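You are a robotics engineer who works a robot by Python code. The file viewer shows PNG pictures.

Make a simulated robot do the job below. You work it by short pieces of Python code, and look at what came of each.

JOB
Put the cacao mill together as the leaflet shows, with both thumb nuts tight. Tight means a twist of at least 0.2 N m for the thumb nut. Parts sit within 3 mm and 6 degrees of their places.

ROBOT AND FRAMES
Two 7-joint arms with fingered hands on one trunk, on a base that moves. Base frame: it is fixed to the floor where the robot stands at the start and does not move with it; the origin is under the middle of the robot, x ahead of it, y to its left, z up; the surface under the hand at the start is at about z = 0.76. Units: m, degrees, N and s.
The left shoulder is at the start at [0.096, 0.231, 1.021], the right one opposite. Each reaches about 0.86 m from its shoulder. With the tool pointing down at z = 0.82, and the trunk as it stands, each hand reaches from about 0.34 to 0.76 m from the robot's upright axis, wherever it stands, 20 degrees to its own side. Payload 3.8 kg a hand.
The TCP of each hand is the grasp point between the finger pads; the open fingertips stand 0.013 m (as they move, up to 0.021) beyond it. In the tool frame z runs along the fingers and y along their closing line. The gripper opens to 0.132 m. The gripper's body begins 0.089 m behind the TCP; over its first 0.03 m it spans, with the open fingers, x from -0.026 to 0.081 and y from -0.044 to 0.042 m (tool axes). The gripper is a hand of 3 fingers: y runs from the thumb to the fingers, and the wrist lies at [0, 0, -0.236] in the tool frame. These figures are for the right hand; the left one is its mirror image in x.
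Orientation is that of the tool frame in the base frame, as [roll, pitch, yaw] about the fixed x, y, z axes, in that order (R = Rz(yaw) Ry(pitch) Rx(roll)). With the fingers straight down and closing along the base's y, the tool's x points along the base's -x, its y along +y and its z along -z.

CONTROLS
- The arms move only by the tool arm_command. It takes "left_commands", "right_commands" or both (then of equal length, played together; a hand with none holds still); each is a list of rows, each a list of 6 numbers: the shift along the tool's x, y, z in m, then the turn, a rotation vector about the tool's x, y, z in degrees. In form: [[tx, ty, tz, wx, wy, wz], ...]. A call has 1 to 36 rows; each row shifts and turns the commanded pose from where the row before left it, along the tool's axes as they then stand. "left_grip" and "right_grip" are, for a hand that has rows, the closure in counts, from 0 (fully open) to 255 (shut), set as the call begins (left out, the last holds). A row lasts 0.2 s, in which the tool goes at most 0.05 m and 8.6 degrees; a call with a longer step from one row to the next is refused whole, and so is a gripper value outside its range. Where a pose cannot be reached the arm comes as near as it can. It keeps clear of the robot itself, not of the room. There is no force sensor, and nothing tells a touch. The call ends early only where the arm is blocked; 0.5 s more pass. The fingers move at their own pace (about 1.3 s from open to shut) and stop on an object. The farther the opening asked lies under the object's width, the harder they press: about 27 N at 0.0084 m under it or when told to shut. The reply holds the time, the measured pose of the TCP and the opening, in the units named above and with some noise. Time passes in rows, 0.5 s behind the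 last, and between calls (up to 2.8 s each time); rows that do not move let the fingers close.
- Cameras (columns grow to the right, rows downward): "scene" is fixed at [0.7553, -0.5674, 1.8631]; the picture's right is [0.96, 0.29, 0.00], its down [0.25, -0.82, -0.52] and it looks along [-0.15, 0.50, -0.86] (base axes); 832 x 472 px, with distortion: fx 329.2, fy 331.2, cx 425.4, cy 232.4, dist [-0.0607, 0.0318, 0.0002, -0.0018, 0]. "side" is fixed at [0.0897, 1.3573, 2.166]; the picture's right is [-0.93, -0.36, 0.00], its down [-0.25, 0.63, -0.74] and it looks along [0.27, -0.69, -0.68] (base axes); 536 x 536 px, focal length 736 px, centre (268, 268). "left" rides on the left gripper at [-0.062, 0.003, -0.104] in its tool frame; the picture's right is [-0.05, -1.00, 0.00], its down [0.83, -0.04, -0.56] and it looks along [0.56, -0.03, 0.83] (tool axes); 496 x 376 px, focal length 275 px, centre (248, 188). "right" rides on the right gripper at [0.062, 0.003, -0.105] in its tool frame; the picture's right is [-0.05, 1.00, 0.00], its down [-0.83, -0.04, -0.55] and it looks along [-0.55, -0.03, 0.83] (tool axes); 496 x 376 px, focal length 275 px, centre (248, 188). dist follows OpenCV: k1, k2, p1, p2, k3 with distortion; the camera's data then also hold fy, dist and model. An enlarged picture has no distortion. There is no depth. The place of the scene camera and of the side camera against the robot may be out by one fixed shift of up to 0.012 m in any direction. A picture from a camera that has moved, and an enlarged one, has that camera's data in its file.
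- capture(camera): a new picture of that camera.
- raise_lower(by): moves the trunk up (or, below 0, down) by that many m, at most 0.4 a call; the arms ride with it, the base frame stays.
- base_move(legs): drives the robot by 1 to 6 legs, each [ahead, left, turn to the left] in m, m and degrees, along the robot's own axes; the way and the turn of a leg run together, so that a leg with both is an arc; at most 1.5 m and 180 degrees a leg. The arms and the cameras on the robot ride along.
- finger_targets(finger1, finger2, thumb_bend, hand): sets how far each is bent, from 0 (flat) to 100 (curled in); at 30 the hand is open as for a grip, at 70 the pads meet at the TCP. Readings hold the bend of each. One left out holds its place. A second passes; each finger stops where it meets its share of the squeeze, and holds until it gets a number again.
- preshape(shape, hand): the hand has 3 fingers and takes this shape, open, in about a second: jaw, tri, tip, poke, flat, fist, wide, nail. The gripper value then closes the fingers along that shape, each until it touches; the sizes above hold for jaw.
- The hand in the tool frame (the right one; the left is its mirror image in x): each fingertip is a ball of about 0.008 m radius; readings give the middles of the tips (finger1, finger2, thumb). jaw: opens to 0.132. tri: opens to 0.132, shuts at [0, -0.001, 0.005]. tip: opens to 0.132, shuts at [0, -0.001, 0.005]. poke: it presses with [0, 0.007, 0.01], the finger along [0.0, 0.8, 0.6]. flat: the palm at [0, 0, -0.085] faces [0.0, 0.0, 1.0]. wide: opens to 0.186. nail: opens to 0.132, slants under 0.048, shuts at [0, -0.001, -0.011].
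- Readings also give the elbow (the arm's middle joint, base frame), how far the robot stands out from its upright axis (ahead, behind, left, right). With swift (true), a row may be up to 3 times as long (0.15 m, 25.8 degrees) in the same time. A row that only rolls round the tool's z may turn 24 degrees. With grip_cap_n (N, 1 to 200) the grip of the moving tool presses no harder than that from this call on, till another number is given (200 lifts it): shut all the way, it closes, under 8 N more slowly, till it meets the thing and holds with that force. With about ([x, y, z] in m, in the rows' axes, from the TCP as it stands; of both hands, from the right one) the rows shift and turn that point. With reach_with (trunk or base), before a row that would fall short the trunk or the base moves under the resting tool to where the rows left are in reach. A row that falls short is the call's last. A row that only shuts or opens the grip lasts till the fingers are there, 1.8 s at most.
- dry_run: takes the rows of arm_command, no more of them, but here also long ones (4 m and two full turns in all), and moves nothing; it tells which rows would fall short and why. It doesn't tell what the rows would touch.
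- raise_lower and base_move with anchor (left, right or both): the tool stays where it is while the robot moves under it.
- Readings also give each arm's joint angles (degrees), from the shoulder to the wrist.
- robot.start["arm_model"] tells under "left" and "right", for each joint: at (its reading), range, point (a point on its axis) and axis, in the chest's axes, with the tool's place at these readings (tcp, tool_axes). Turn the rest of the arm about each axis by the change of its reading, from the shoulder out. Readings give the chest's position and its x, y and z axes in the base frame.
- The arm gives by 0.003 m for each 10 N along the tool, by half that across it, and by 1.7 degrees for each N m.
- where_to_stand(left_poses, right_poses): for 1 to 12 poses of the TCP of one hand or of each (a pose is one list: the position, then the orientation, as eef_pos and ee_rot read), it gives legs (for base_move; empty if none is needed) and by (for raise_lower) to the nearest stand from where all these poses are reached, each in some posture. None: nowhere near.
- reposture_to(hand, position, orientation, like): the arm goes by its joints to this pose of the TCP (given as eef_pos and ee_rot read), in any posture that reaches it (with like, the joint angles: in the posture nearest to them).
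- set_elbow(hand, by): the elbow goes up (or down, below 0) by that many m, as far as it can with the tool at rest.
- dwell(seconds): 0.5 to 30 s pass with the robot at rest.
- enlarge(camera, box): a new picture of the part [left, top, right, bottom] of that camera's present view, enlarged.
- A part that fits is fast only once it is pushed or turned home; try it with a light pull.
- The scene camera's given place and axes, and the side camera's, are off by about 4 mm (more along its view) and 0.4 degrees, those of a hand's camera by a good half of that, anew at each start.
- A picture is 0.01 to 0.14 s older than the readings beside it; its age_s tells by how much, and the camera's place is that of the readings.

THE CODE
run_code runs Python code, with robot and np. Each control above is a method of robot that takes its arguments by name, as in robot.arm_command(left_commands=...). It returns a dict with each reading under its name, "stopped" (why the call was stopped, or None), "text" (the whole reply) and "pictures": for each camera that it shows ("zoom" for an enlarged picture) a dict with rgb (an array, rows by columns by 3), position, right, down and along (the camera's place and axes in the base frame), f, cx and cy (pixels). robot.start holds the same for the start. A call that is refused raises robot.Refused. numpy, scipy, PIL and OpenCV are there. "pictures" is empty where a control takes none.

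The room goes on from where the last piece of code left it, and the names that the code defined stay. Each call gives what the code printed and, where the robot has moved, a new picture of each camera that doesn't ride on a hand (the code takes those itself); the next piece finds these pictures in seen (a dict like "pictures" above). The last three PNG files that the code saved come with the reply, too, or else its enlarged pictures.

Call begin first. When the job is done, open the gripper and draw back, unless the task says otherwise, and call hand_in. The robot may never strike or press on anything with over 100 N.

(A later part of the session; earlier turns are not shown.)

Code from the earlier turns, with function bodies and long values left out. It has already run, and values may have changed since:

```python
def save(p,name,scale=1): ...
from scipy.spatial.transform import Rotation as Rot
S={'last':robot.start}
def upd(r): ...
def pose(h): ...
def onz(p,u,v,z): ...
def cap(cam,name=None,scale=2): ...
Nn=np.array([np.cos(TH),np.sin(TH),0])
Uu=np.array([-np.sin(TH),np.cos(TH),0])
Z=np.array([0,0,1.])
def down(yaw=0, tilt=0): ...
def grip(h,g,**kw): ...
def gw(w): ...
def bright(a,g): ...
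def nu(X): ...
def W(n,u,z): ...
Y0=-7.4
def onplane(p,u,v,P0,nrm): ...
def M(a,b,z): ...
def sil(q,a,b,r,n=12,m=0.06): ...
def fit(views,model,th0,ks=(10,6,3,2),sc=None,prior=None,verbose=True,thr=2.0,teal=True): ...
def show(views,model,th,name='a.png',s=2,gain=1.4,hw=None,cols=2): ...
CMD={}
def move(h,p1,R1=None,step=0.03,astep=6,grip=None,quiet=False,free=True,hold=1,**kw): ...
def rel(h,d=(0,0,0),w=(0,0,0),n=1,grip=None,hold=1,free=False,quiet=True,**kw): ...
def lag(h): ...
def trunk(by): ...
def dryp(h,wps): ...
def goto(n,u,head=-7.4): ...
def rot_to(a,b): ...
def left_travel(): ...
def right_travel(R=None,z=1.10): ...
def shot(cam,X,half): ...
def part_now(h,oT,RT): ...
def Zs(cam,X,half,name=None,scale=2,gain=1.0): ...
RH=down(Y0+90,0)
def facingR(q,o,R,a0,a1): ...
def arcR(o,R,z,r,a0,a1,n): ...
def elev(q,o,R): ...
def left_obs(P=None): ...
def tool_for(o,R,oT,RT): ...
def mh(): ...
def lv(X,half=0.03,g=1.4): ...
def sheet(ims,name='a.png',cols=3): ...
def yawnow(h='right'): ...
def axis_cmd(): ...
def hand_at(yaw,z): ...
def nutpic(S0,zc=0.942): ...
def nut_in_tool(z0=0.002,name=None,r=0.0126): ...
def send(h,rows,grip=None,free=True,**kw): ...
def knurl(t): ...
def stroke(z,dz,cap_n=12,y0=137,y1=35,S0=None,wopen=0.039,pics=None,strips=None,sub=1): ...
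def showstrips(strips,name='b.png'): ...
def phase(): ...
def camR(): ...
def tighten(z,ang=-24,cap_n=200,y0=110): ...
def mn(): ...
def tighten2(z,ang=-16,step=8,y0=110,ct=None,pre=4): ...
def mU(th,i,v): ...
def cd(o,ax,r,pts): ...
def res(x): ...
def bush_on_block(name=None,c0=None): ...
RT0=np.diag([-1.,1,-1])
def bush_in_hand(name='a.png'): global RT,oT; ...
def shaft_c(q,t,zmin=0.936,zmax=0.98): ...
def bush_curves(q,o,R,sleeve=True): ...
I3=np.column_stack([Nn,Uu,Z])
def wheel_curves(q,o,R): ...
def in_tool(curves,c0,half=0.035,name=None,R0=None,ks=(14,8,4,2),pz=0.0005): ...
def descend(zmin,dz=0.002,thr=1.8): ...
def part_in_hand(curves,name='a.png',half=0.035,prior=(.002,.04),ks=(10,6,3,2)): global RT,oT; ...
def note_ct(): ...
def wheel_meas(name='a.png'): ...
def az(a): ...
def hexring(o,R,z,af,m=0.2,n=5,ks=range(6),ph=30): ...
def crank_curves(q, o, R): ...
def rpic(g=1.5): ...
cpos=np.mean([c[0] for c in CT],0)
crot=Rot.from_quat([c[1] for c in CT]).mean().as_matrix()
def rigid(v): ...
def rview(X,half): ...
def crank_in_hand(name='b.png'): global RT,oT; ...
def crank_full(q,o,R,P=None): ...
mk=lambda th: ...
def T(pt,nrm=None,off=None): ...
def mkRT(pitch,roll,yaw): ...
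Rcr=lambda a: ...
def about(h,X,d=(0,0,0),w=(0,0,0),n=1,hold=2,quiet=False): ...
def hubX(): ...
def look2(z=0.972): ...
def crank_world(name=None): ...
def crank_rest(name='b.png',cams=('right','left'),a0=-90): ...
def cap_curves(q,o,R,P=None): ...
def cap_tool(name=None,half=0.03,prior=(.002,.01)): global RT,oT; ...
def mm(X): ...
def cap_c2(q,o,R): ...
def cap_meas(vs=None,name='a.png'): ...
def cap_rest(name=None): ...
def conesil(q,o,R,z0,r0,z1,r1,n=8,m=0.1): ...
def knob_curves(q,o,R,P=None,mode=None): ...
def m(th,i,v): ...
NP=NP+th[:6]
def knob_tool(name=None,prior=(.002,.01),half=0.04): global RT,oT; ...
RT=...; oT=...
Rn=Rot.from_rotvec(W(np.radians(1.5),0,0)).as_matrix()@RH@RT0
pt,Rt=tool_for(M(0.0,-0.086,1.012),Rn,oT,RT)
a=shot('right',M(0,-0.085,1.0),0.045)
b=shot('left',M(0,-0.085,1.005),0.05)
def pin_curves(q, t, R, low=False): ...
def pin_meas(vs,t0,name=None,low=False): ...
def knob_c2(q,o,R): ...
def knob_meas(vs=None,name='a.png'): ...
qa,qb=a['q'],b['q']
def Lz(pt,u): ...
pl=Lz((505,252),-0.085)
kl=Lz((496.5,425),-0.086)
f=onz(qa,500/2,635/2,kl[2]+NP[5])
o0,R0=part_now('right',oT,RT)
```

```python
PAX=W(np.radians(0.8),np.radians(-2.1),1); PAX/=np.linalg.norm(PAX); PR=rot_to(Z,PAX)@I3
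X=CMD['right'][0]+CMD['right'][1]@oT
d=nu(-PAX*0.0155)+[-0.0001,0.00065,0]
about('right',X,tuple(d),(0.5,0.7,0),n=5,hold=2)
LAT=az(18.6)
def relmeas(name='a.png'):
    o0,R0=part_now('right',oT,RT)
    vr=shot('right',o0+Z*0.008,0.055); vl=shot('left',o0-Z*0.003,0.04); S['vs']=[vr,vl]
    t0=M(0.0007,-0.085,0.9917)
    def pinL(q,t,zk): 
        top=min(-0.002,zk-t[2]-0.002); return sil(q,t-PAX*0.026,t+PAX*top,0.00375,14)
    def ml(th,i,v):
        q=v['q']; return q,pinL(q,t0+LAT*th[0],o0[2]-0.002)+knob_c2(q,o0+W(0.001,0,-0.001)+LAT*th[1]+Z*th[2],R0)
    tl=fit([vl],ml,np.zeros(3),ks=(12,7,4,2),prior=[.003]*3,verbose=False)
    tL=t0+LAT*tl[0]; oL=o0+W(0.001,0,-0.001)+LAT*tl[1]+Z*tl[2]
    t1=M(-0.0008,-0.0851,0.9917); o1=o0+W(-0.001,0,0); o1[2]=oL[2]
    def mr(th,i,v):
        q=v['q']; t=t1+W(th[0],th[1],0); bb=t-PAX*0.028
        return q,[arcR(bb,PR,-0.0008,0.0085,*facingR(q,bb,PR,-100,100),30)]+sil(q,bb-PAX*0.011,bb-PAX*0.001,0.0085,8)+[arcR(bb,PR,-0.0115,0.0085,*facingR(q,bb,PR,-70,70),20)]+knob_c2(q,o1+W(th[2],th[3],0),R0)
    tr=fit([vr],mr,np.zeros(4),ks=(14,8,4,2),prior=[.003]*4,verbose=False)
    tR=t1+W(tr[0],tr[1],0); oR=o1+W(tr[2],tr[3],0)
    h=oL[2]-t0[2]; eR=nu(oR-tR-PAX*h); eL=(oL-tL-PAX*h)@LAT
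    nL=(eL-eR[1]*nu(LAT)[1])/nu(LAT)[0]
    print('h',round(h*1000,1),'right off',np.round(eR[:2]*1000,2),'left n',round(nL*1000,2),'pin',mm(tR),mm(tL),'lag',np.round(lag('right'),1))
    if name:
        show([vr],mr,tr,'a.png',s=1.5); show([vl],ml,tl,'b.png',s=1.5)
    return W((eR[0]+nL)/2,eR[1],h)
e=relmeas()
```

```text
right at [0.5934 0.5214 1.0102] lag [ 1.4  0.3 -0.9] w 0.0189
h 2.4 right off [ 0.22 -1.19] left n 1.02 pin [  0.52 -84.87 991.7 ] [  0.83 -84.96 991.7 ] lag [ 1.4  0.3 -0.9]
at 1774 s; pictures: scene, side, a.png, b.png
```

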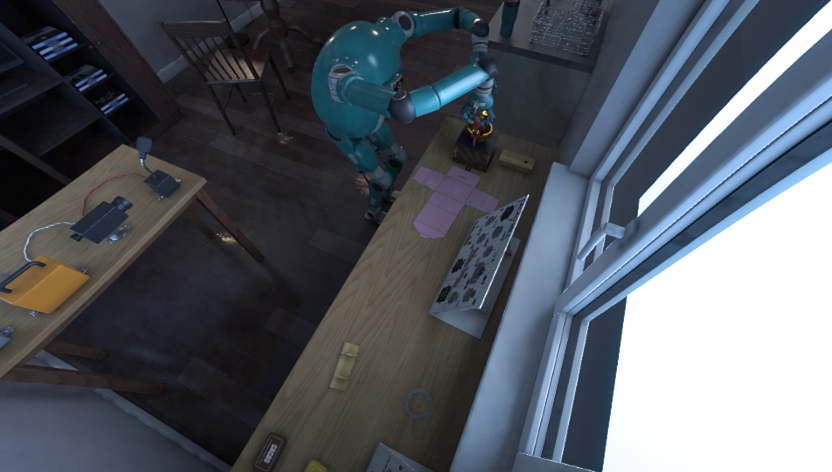

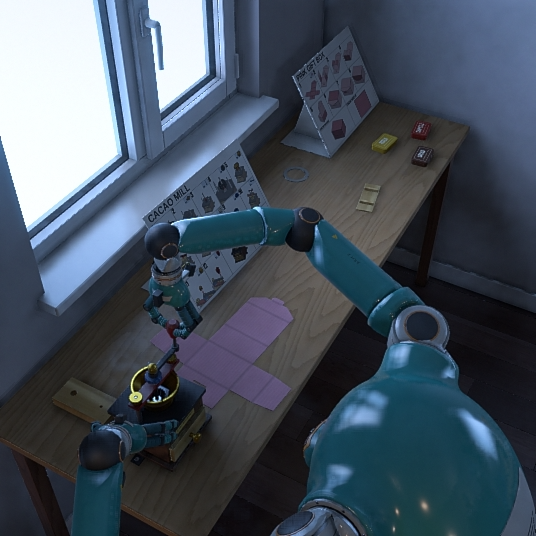

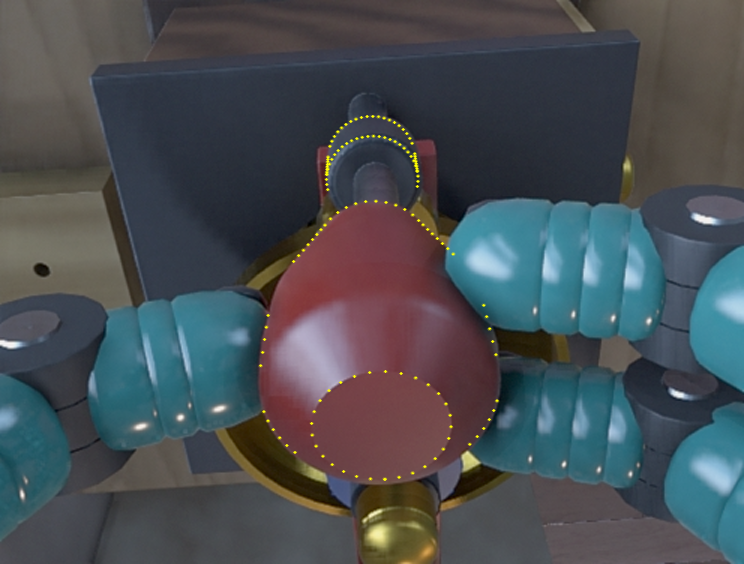

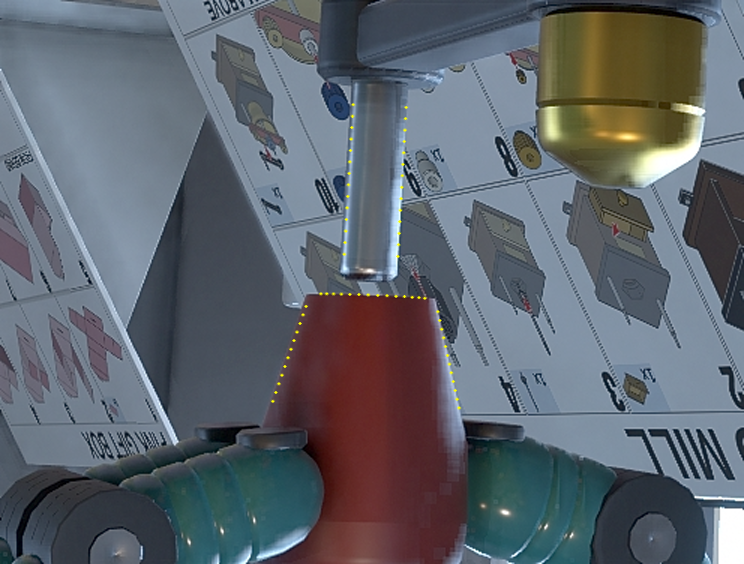

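```python
rel('right',(0,0.0011,0.0),n=1,hold=2); e=relmeas(None)
rel('right',tuple(nu(-0.4*W(*nu(e)[:2],0))+[0,0,-0.001]),n=1,hold=2); e=relmeas(None)
ims=[]
if np.hypot(*nu(e)[:2])<0.0011:
    for dz in (0.004,0.003,0.004):
        rel('right',tuple(nu(-PAX*dz)),n=3,hold=2); e=relmeas(None); ims+=[bright(v['rgb'],1.5) for v in S['vs']]
        knob_tool(None,prior=(.002,.03))
        if lag('right')[2]>2 or oT[2]<0.0135: break
    sheet(ims[0::2]+ims[1::2],cols=len(ims)//2)
```

```text
h 2.3 right off [1.22 0.23] left n 1.52 pin [ -0.38 -84.89 991.7 ] [  0.82 -84.96 991.7 ] lag [ 1.3 -0.6  0.3]
h 2.3 right off [0.58 0.09] left n 0.73 pin [ -0.53 -84.78 991.7 ] [  0.77 -84.98 991.7 ] lag [0.6 0.3 0.8]
h -2.7 right off [0.   0.24] left n 0.25 pin [  0.59 -85.01 991.7 ] [  1.42 -84.76 991.7 ] lag [ 1.4 -0.  -1.6]
fit: n [57] med px [0.17]
in hand mm [ 1.05 -1.5  15.01] turn [-0.01  0.03  0.  ]
axis in tool [-1.6  1.8] w 0.0189
h -4.9 right off [ 0.5  -0.15] left n 0.3 pin [  0.26 -84.5  991.7 ] [  1.42 -84.76 991.7 ] lag [ 0.4 -0.6  0.3]
fit: n [59] med px [0.21]
in hand mm [ 1.07 -1.51 14.94] turn [ 0.02 -0.08 -0.  ]
axis in tool [-1.5  1.8] w 0.0189
h -9.7 right off [-0.26  0.35] left n -0.22 pin [  0.29 -84.79 991.7 ] [  1.41 -84.76 991.7 ] lag [ 0.9 -0.  -0.7]
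fit: n [58] med px [0.24]
in hand mm [ 1.18 -1.43 14.83] turn [-0.1   0.15  0.01]
axis in tool [-1.6  1.7] w 0.0189
at 1779 s; pictures: scene, side, a.png
```

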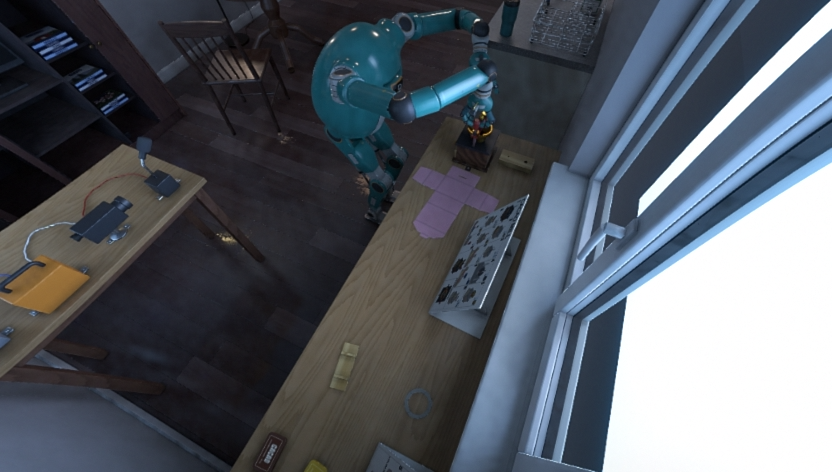

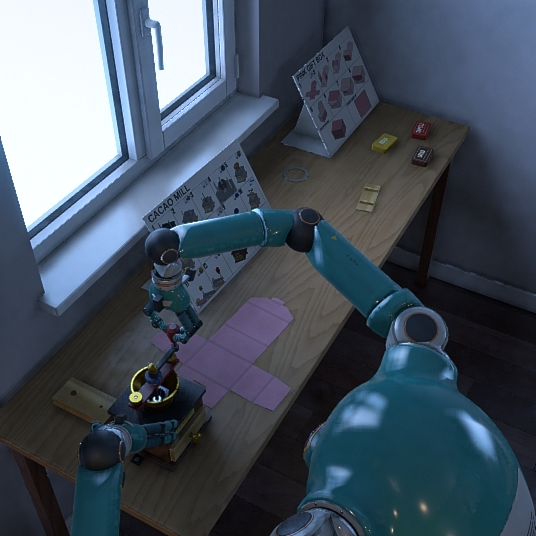

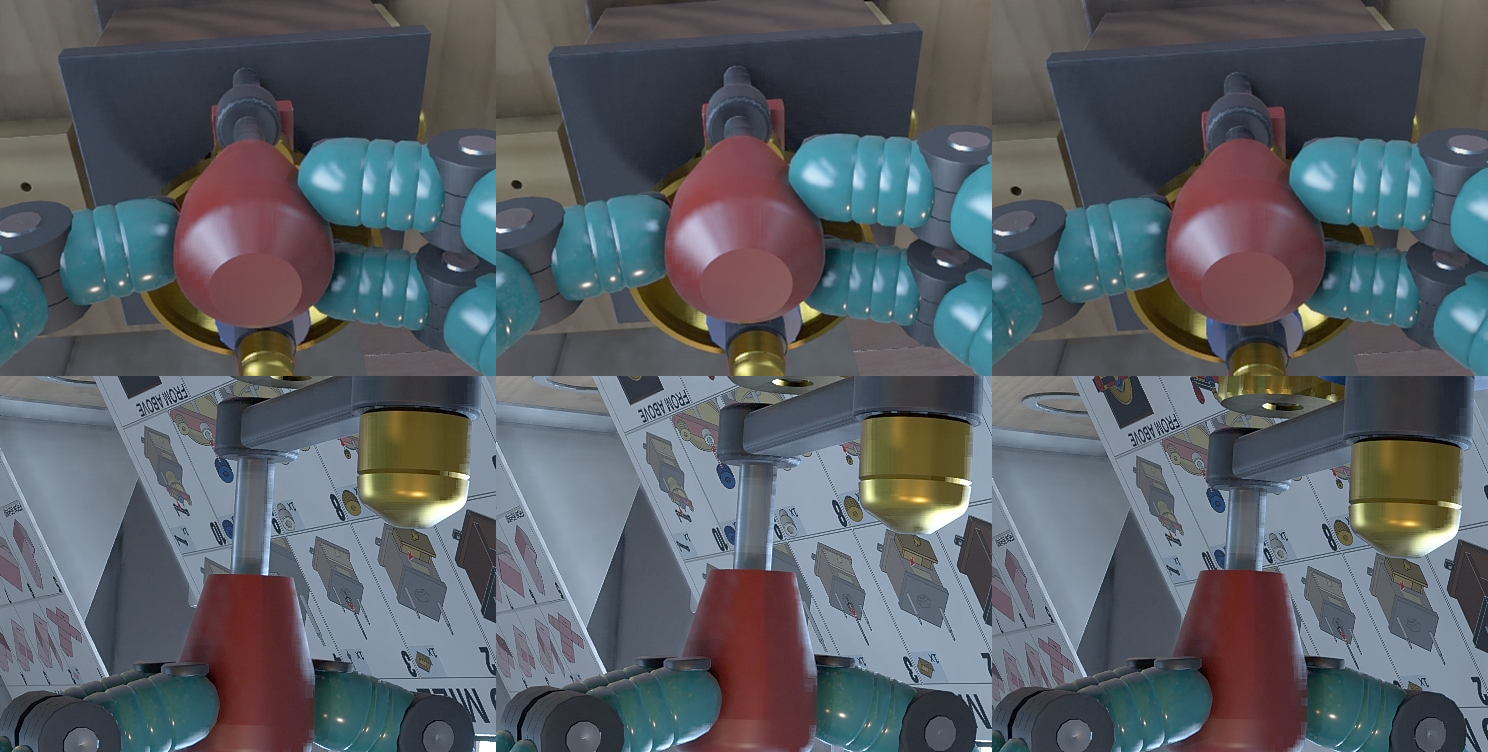

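```python
ims=[]
rel('right',(-0.0008,0,0),n=1,hold=0)
for dz in (0.006,0.006,0.004,0.002,0.002):
    rel('right',tuple(nu(-PAX*dz)),n=3,hold=2,quiet=False); ims+=[lv(M(0,-0.075,0.972),0.04,1.5)]
    knob_tool(None,prior=(.002,.03))
    if lag('right')[2]>2 or oT[2]<0.0135: break
sheet(ims)
```

```text
right at [0.5898 0.5226 0.9946] lag [-0.7 -0.1  1.5] w 0.0189
fit: n [59] med px [0.26]
in hand mm [ 1.21 -1.47 14.79] turn [ 0.04 -0.01 -0.  ]
axis in tool [-1.6  1.7] w 0.0189
right at [0.5901 0.5224 0.988 ] lag [-0.3 -0.6  0.9] w 0.0187
fit: n [62] med px [0.21]
in hand mm [ 0.83 -1.57 14.9 ] turn [ 0.05 -0.82 -0.01]
axis in tool [-0.8  1.8] w 0.0187
right at [0.5906 0.5229 0.9834] lag [ 0.2 -0.2  0.3] w 0.0187
fit: n [65] med px [0.19]
in hand mm [ 0.73 -1.58 14.92] turn [ 0.01 -0.19 -0.02]
axis in tool [-0.6  1.8] w 0.0187
right at [0.5909 0.5226 0.9817] lag [ 0.5 -0.7  0.6] w 0.0187
fit: n [61] med px [0.22]
in hand mm [ 0.65 -1.56 14.9 ] turn [-0.05 -0.18 -0.  ]
axis in tool [-0.4  1.7] w 0.0187
right at [0.5911 0.5222 0.9804] lag [ 0.7 -1.2  1.3] w 0.0187
fit: n [65] med px [0.19]
in hand mm [ 0.79 -1.7  14.83] turn [0.24 0.23 0.01]
axis in tool [-0.7  2. ] w 0.0187
at 1785 s; pictures: scene, side, a.png
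```

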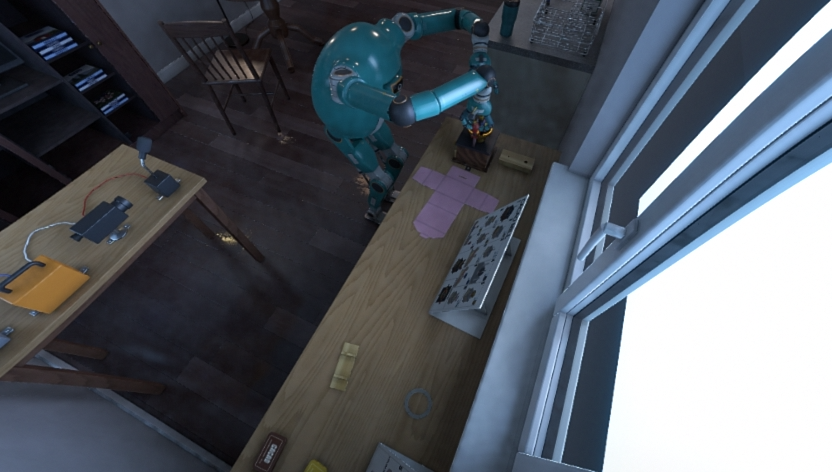

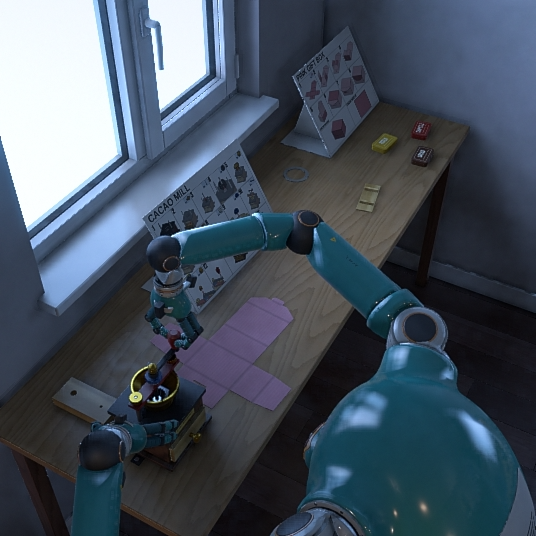

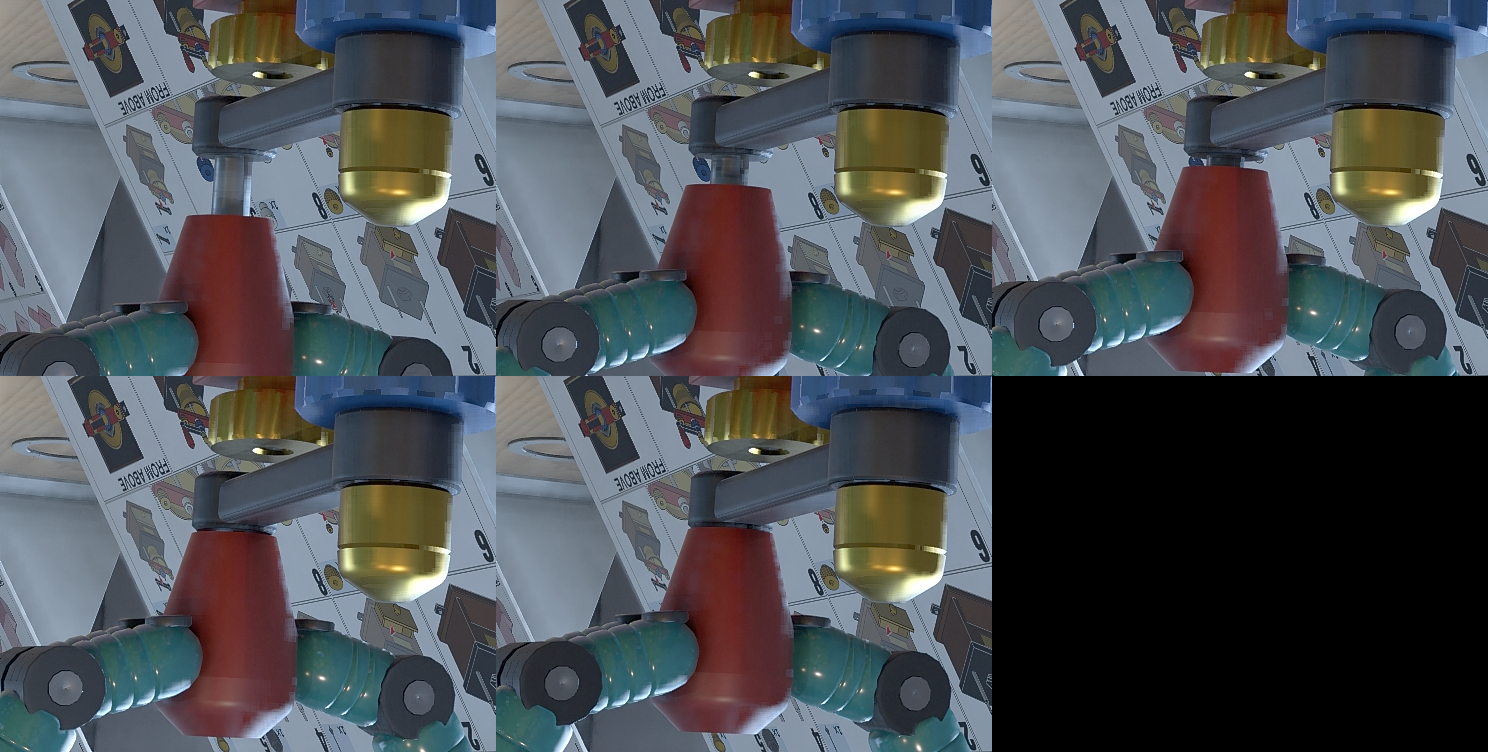

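```python
rel('right',tuple(nu(-PAX*0.0015)),n=2,hold=2,quiet=False); i1=lv(M(0,-0.075,0.972),0.035,1.5)
rel('right',tuple(nu(PAX*0.002)),n=2,hold=1,quiet=False)
r=grip('right',gw(0.044)); r=rel('right',hold=1,quiet=False)
rel('right',(0,-0.001,0.06),n=8,free=True,quiet=False)
b=shot('left',M(0,-0.05,0.975),0.05); a=shot('right',M(0,-0.07,0.975),0.06)
save(bright(b['rgb'],1.6),'a.png',2); save(bright(a['rgb'],1.5),'b.png',2); save(i1,'c.png',1.5)
```

```text
right at [0.5922 0.5227 0.9785] lag [ 1.9 -0.7  0.9] w 0.019
right at [0.5922 0.5226 0.9789] lag [ 1.9 -0.7 -0.7] w 0.019
right at [0.5922 0.5226 0.9788] lag [ 1.9 -0.7 -0.8] w 0.0425
right at [0.5915 0.5213 1.0377] lag [ 0.9 -0.7 -1.4] w 0.0425
at 1790 s; pictures: scene, side, a.png, b.png, c.png
```

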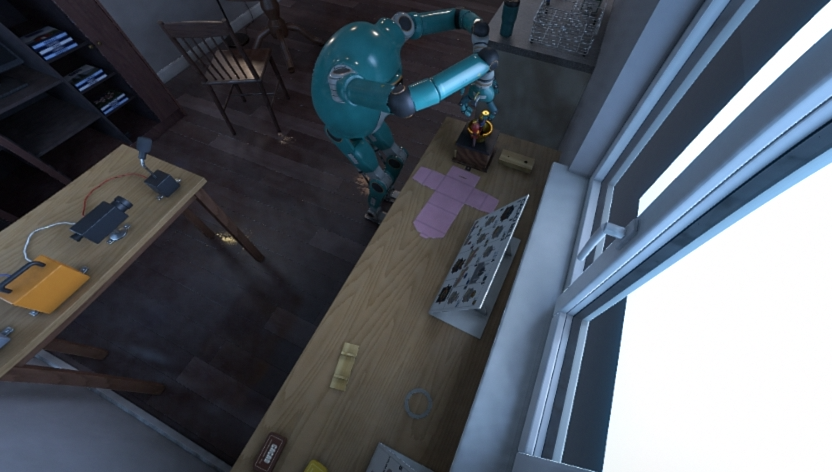

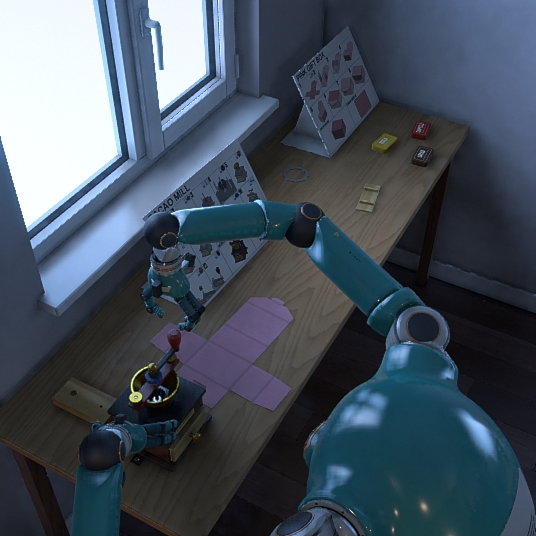

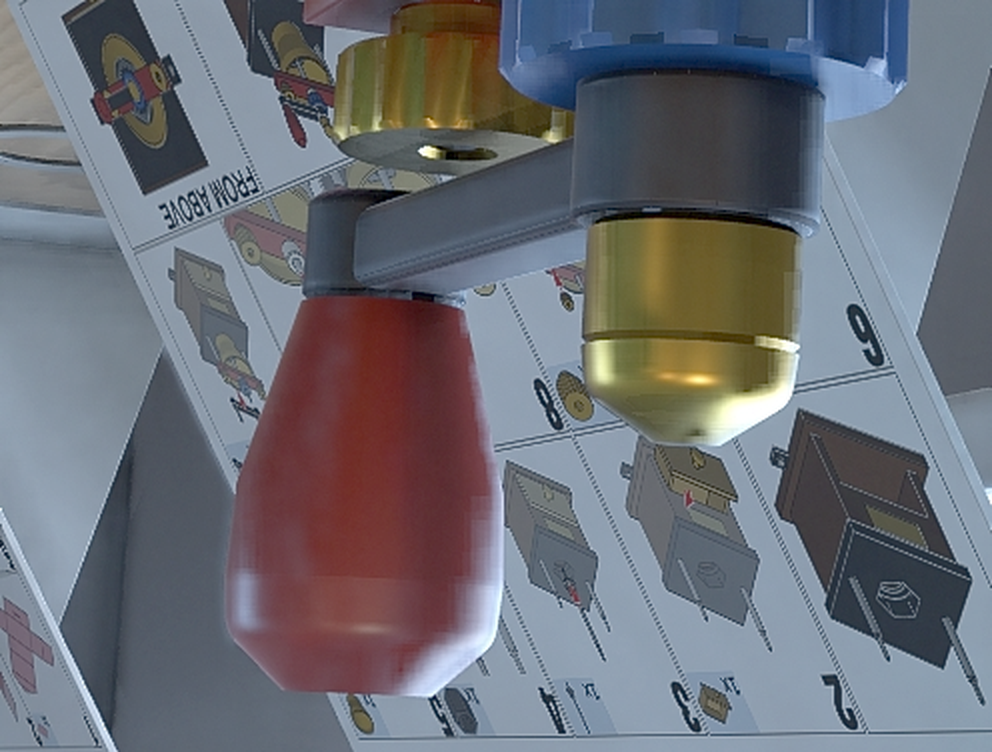

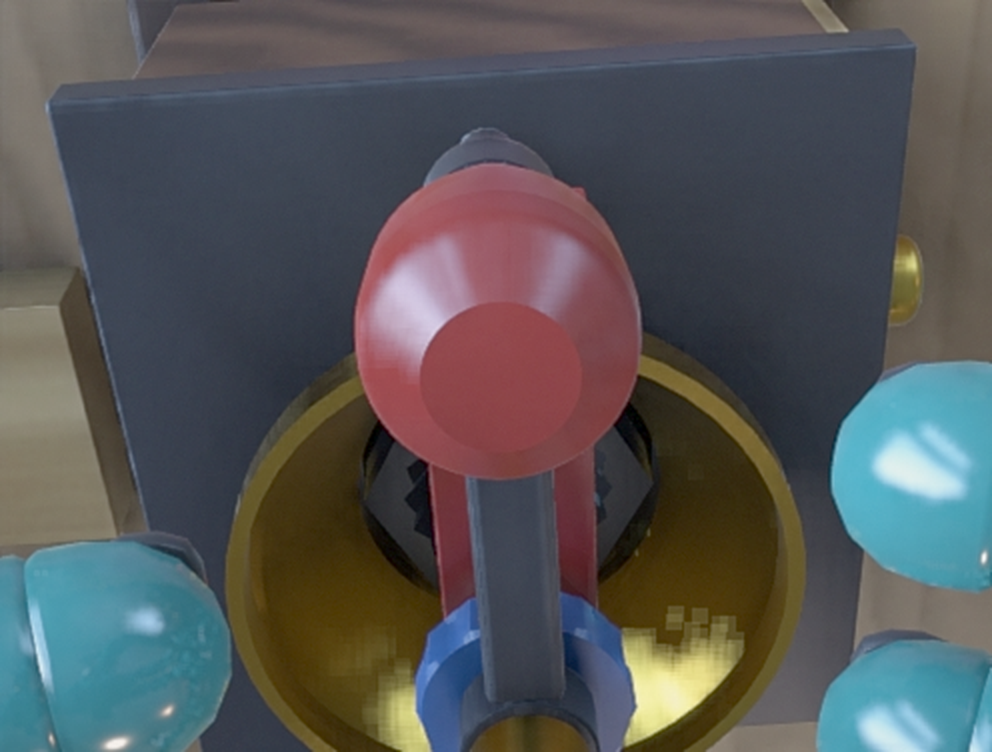

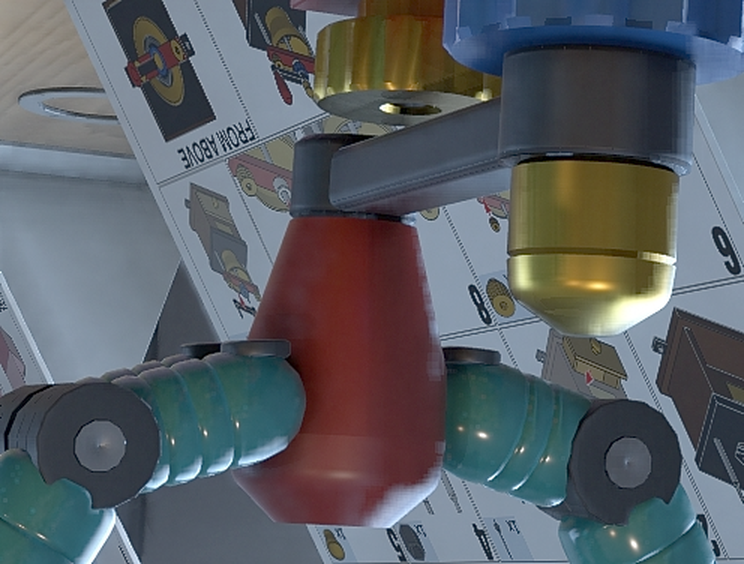

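```python
move('right',M(-0.03,-0.10,1.10),RH,step=0.02,quiet=True)
left_travel(); right_travel(down(Y0+20,0))
goto(-0.13,0.72)
def robs(target,yaw,elev,dist):
    best=None
    for sg in (1,-1):
        R=down(Y0+yaw,sg*(56.4-elev)); al=R@crot[:,2]
        if best is None or abs(np.degrees(np.arcsin(-al[2]))-elev)<best[0]: best=(abs(np.degrees(np.arcsin(-al[2]))-elev),R,al)
    _,R,al=best; return np.array(target)-al*dist-R@cpos,R
PF=robs(M(0,-0.02,0.945),0,3,0.30); print(nu(PF[0]),nu(PF[1][:,2]))
dryp('right',[(PF[0]+Z*0.08-Nn*0.03,PF[1]),PF])
```

```text
base [-0.1318  0.7205] -7.3 stopped None t 1799.3
[0.4142 0.5915 0.9477] [ 0.8028 -0.     -0.5962]
3 every row is in reach
at 1799 s; pictures: scene, side
```

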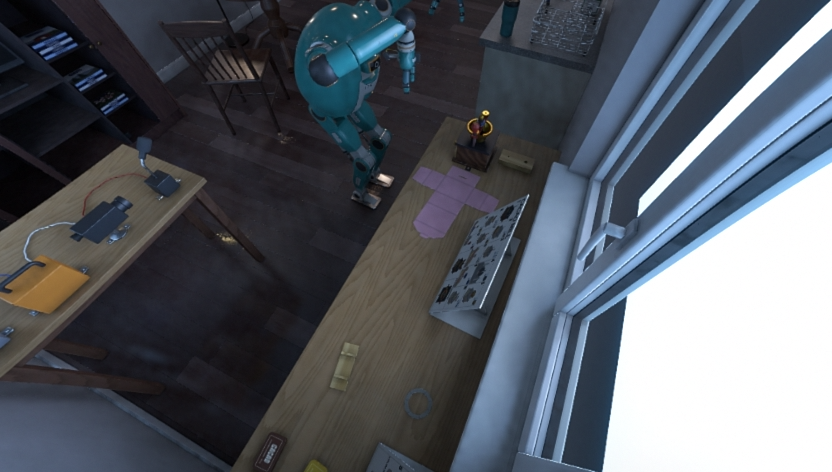

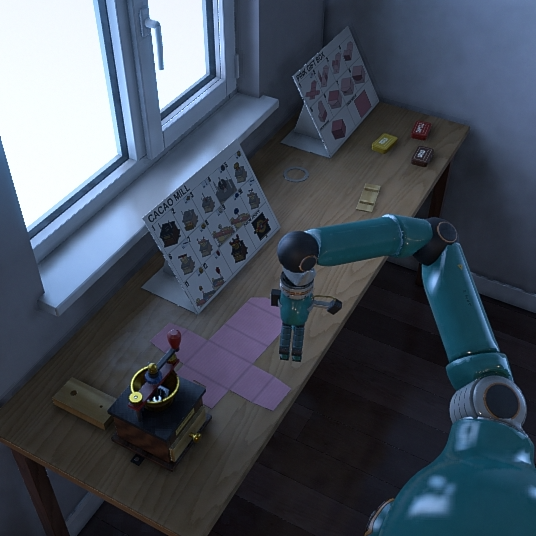

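```python
upd(robot.preshape(shape='jaw',hand='right'))
move('right',PF[0]+Z*0.08-Nn*0.03,PF[1],step=0.02,astep=6,quiet=True); move('right',*PF,step=0.015,hold=3)
f1=shot('right',M(0,-0.02,0.95),0.105); f2=shot('right',M(0,-0.045,0.965),0.06); f3=shot('right',M(0,0.035,0.94),0.05)
for v,n_ in ((f1,'a.png'),(f2,'b.png'),(f3,'c.png')): save(np.ascontiguousarray(np.rot90(bright(v['rgb'],1.9),2)),n_,2)
```

```text
right at [0.4154 0.5914 0.9489] err [ 1.2 -0.1  1.2] [ 0.1 -0.1  0.2] J [112, 64, -91, 133, 34, -81, 15] w 0.1317
at 1805 s; pictures: scene, side, a.png, b.png, c.png
```

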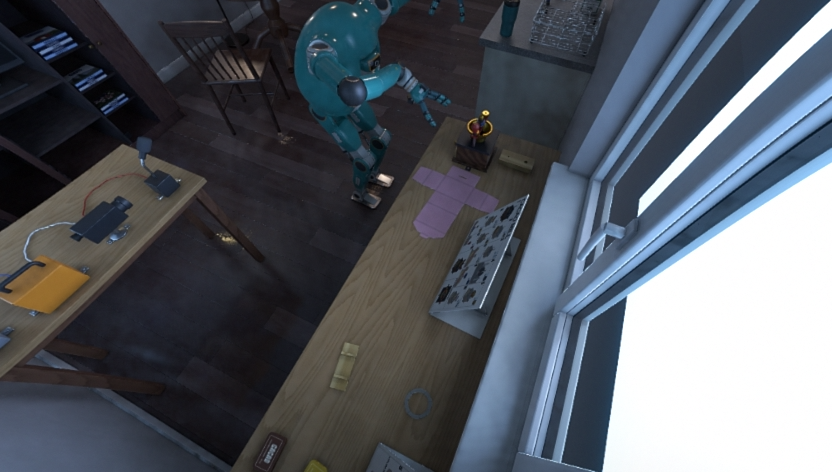

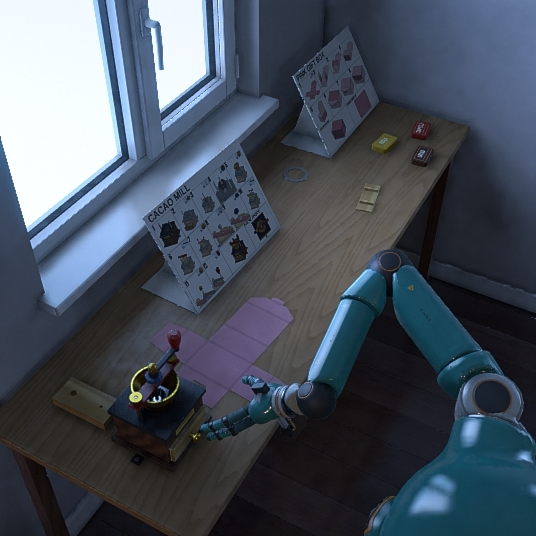

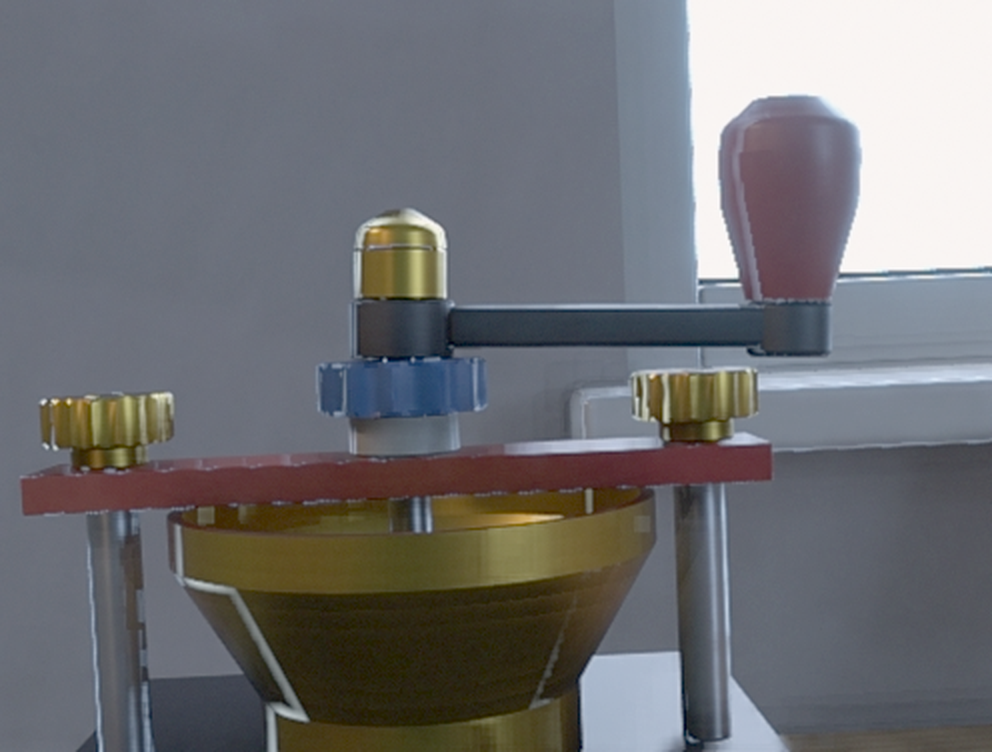

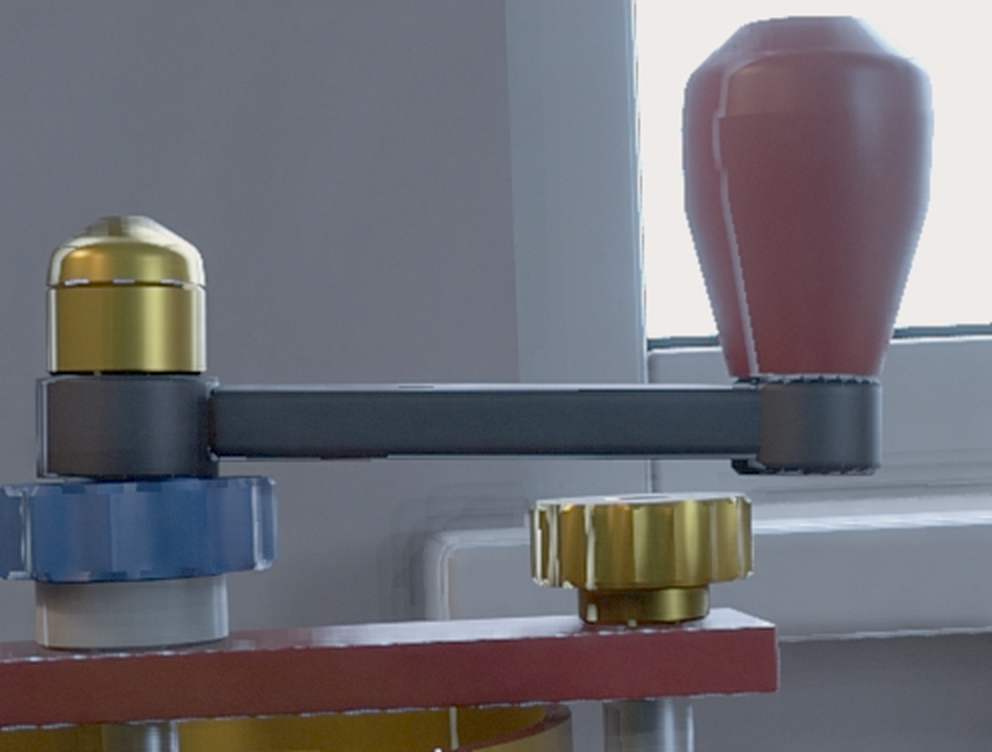

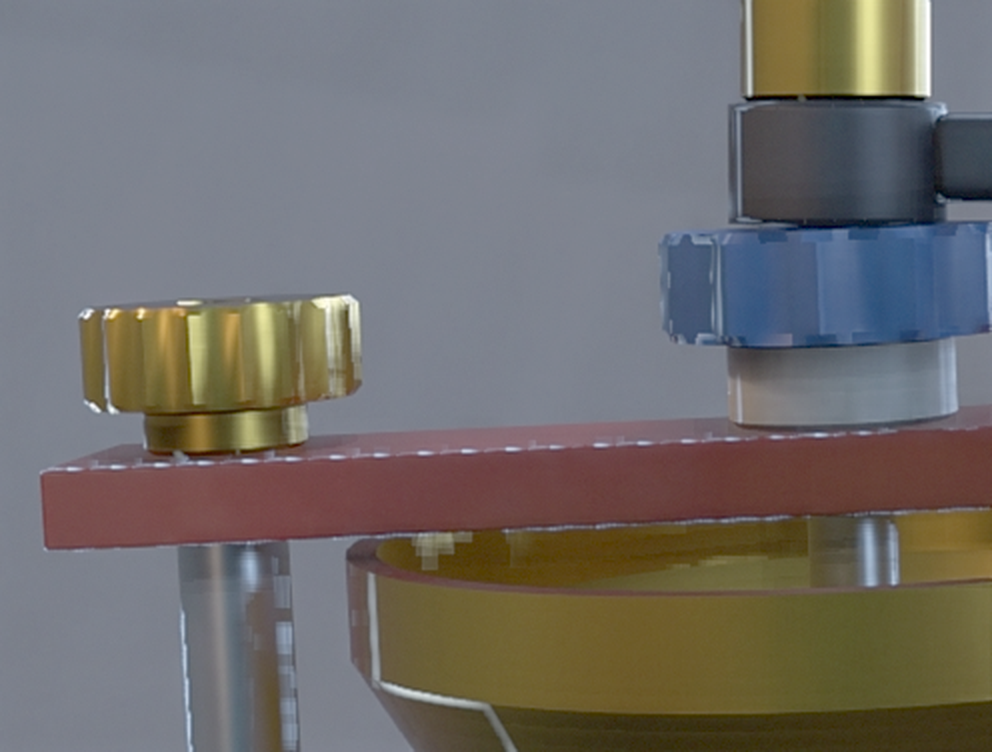

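```python
q=f2['q']
def F(v,pt,n=0): return mm(onplane(v['q'],(992-pt[0])/2,(752-pt[1])/2,M(n,0,0),Nn))
h_=F(f2,(127,376),-0.0109); b_=F(f2,(806,379),-0.0085); print('hub top',h_,'boss top',b_,'droop',np.degrees((h_[2]-b_[2])/(h_[1]-b_[1])))
print('knob top',F(f2,(803,17),-0.008),'bridge',F(f2,(20,659),-0.0135),F(f2,(770,628),-0.0135))
PD=robs(M(-0.07,0,0.83),0,28,0.27); print(nu(PD[0]))
move('right',*PD,step=0.012,astep=4,hold=3)
d1=shot('right',M(-0.07,0,0.825),0.11); save(np.ascontiguousarray(np.rot90(bright(d1['rgb'],1.9),2)),'a.png',2)
d2=shot('right',M(-0.02,0,0.885),0.06); save(np.ascontiguousarray(np.rot90(bright(d2['rgb'],1.9),2)),'b.png',2)
Zs('side',M(0,0,0.88),0.13,'c.png',scale=2,gain=1.7); None
```

```text
hub top [-10.9   -0.74 966.98] boss top [ -8.5  -80.59 963.45] droop 2.5329255063391236
knob top [  -8.    -81.66 1005.84] bridge [-13.5   12.94 934.9 ] [-13.5  -74.26 934.61]
[0.3886 0.6107 0.894 ]
right at [0.3879 0.6112 0.8936] err [-0.7  0.5 -0.4] [ 0.  -0.2  0.2] J [114, 61, -87, 122, 65, -75, 2] w 0.1317
at 1807 s; pictures: scene, side, a.png, b.png, c.png
```

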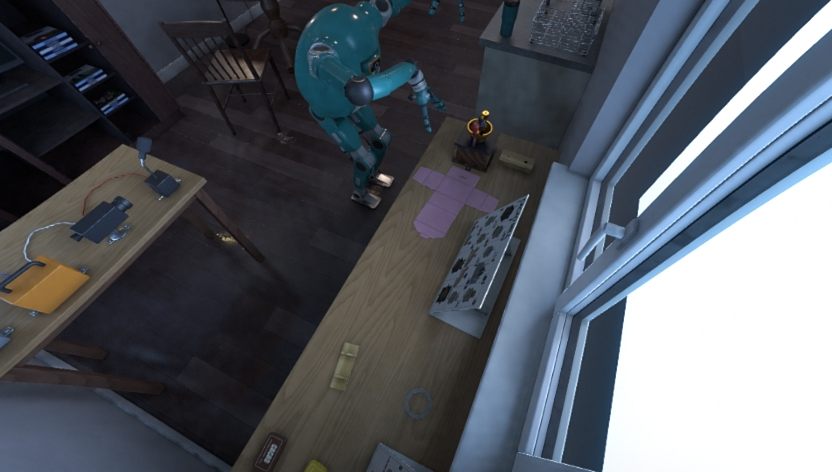

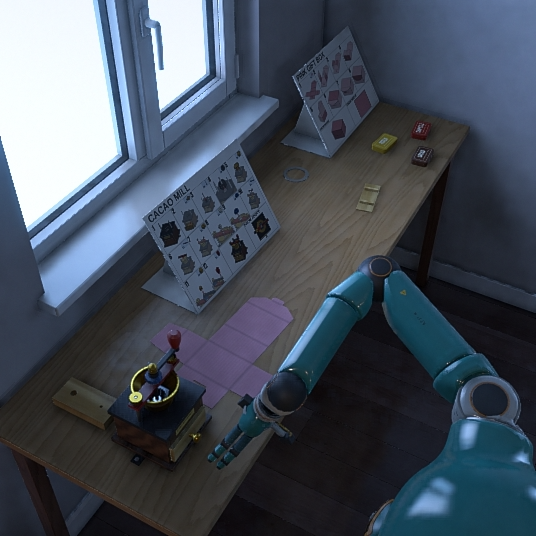

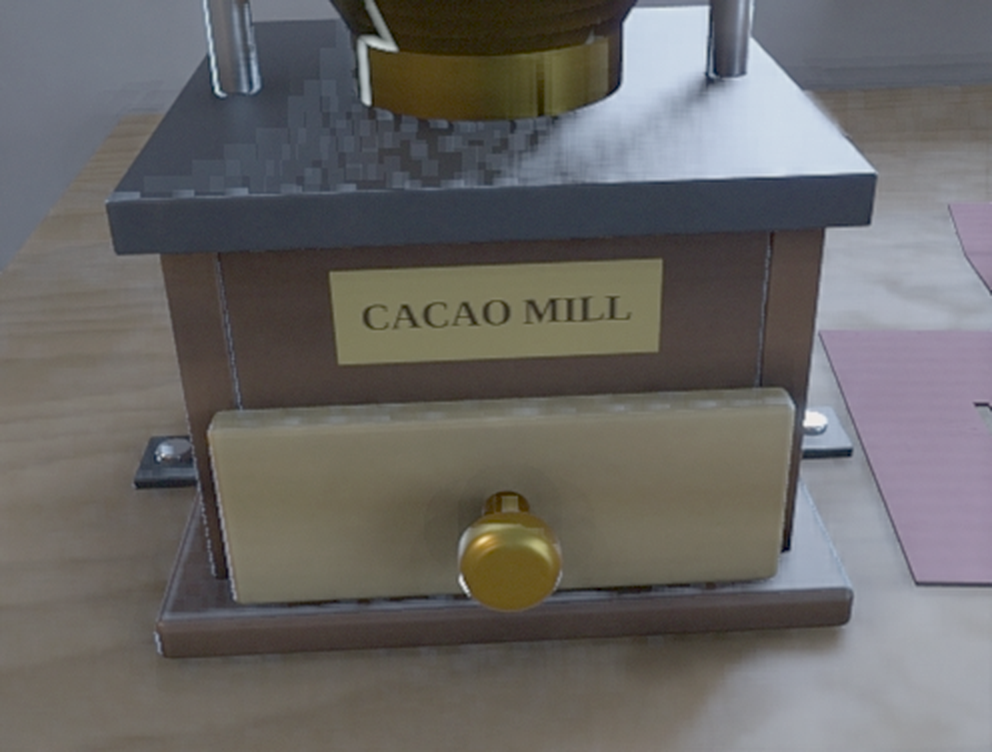

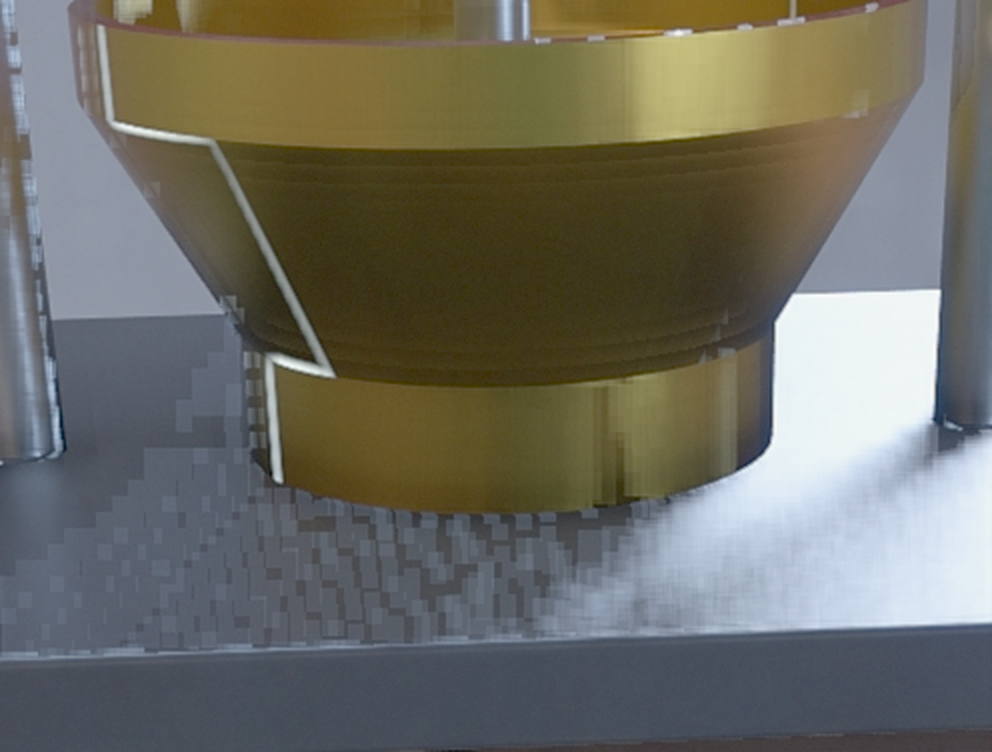

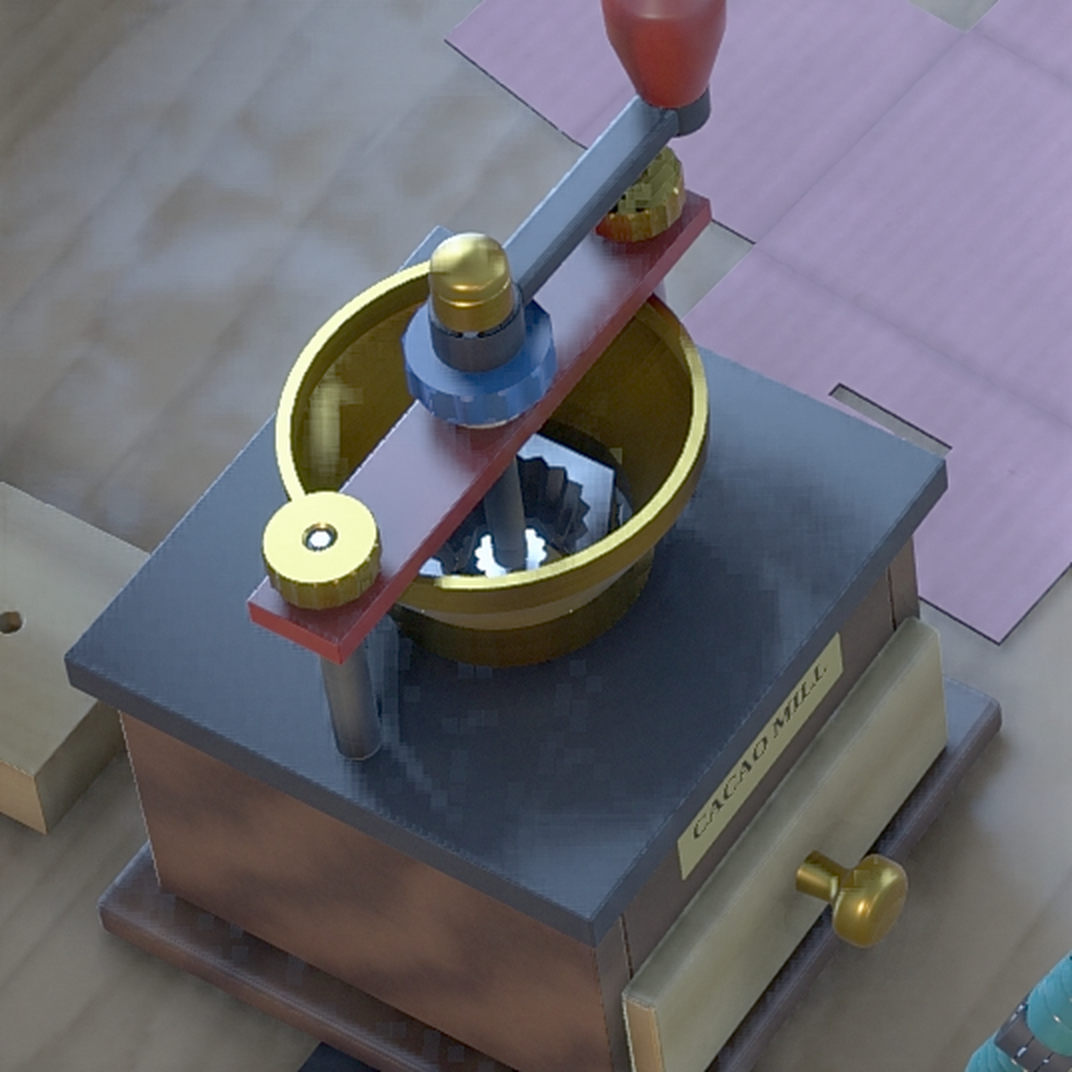

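```python
move('right',W(0.33,0.50,1.08),down(Y0,20),step=0.02,quiet=True)
upd(robot.dwell(seconds=5))
s0=robot.start['pictures']; a=cap('scene'); b=cap('side')
im=np.hstack([bright(s0['scene']['rgb'],1.4)[90:472,220:580],bright(a['rgb'],1.4)[90:472,220:580]]); save(im,'a.png',2)
im=np.hstack([bright(s0['side']['rgb'],1.4),bright(b['rgb'],1.4)]); save(im,'b.png',1.4)
Zs('side',M(0,-0.02,0.90),0.14,'c.png',scale=1.6,gain=1.7)
print(S['last']['right_width'],S['last']['left_width'],nu(pose('right')[0]),nu(pose('left')[0]))
```

```text
0.1317 0.1314 [0.3297 0.4985 1.0804] [0.2702 0.9994 1.1307]
at 1815 s; pictures: scene, side, a.png, b.png, c.png
```

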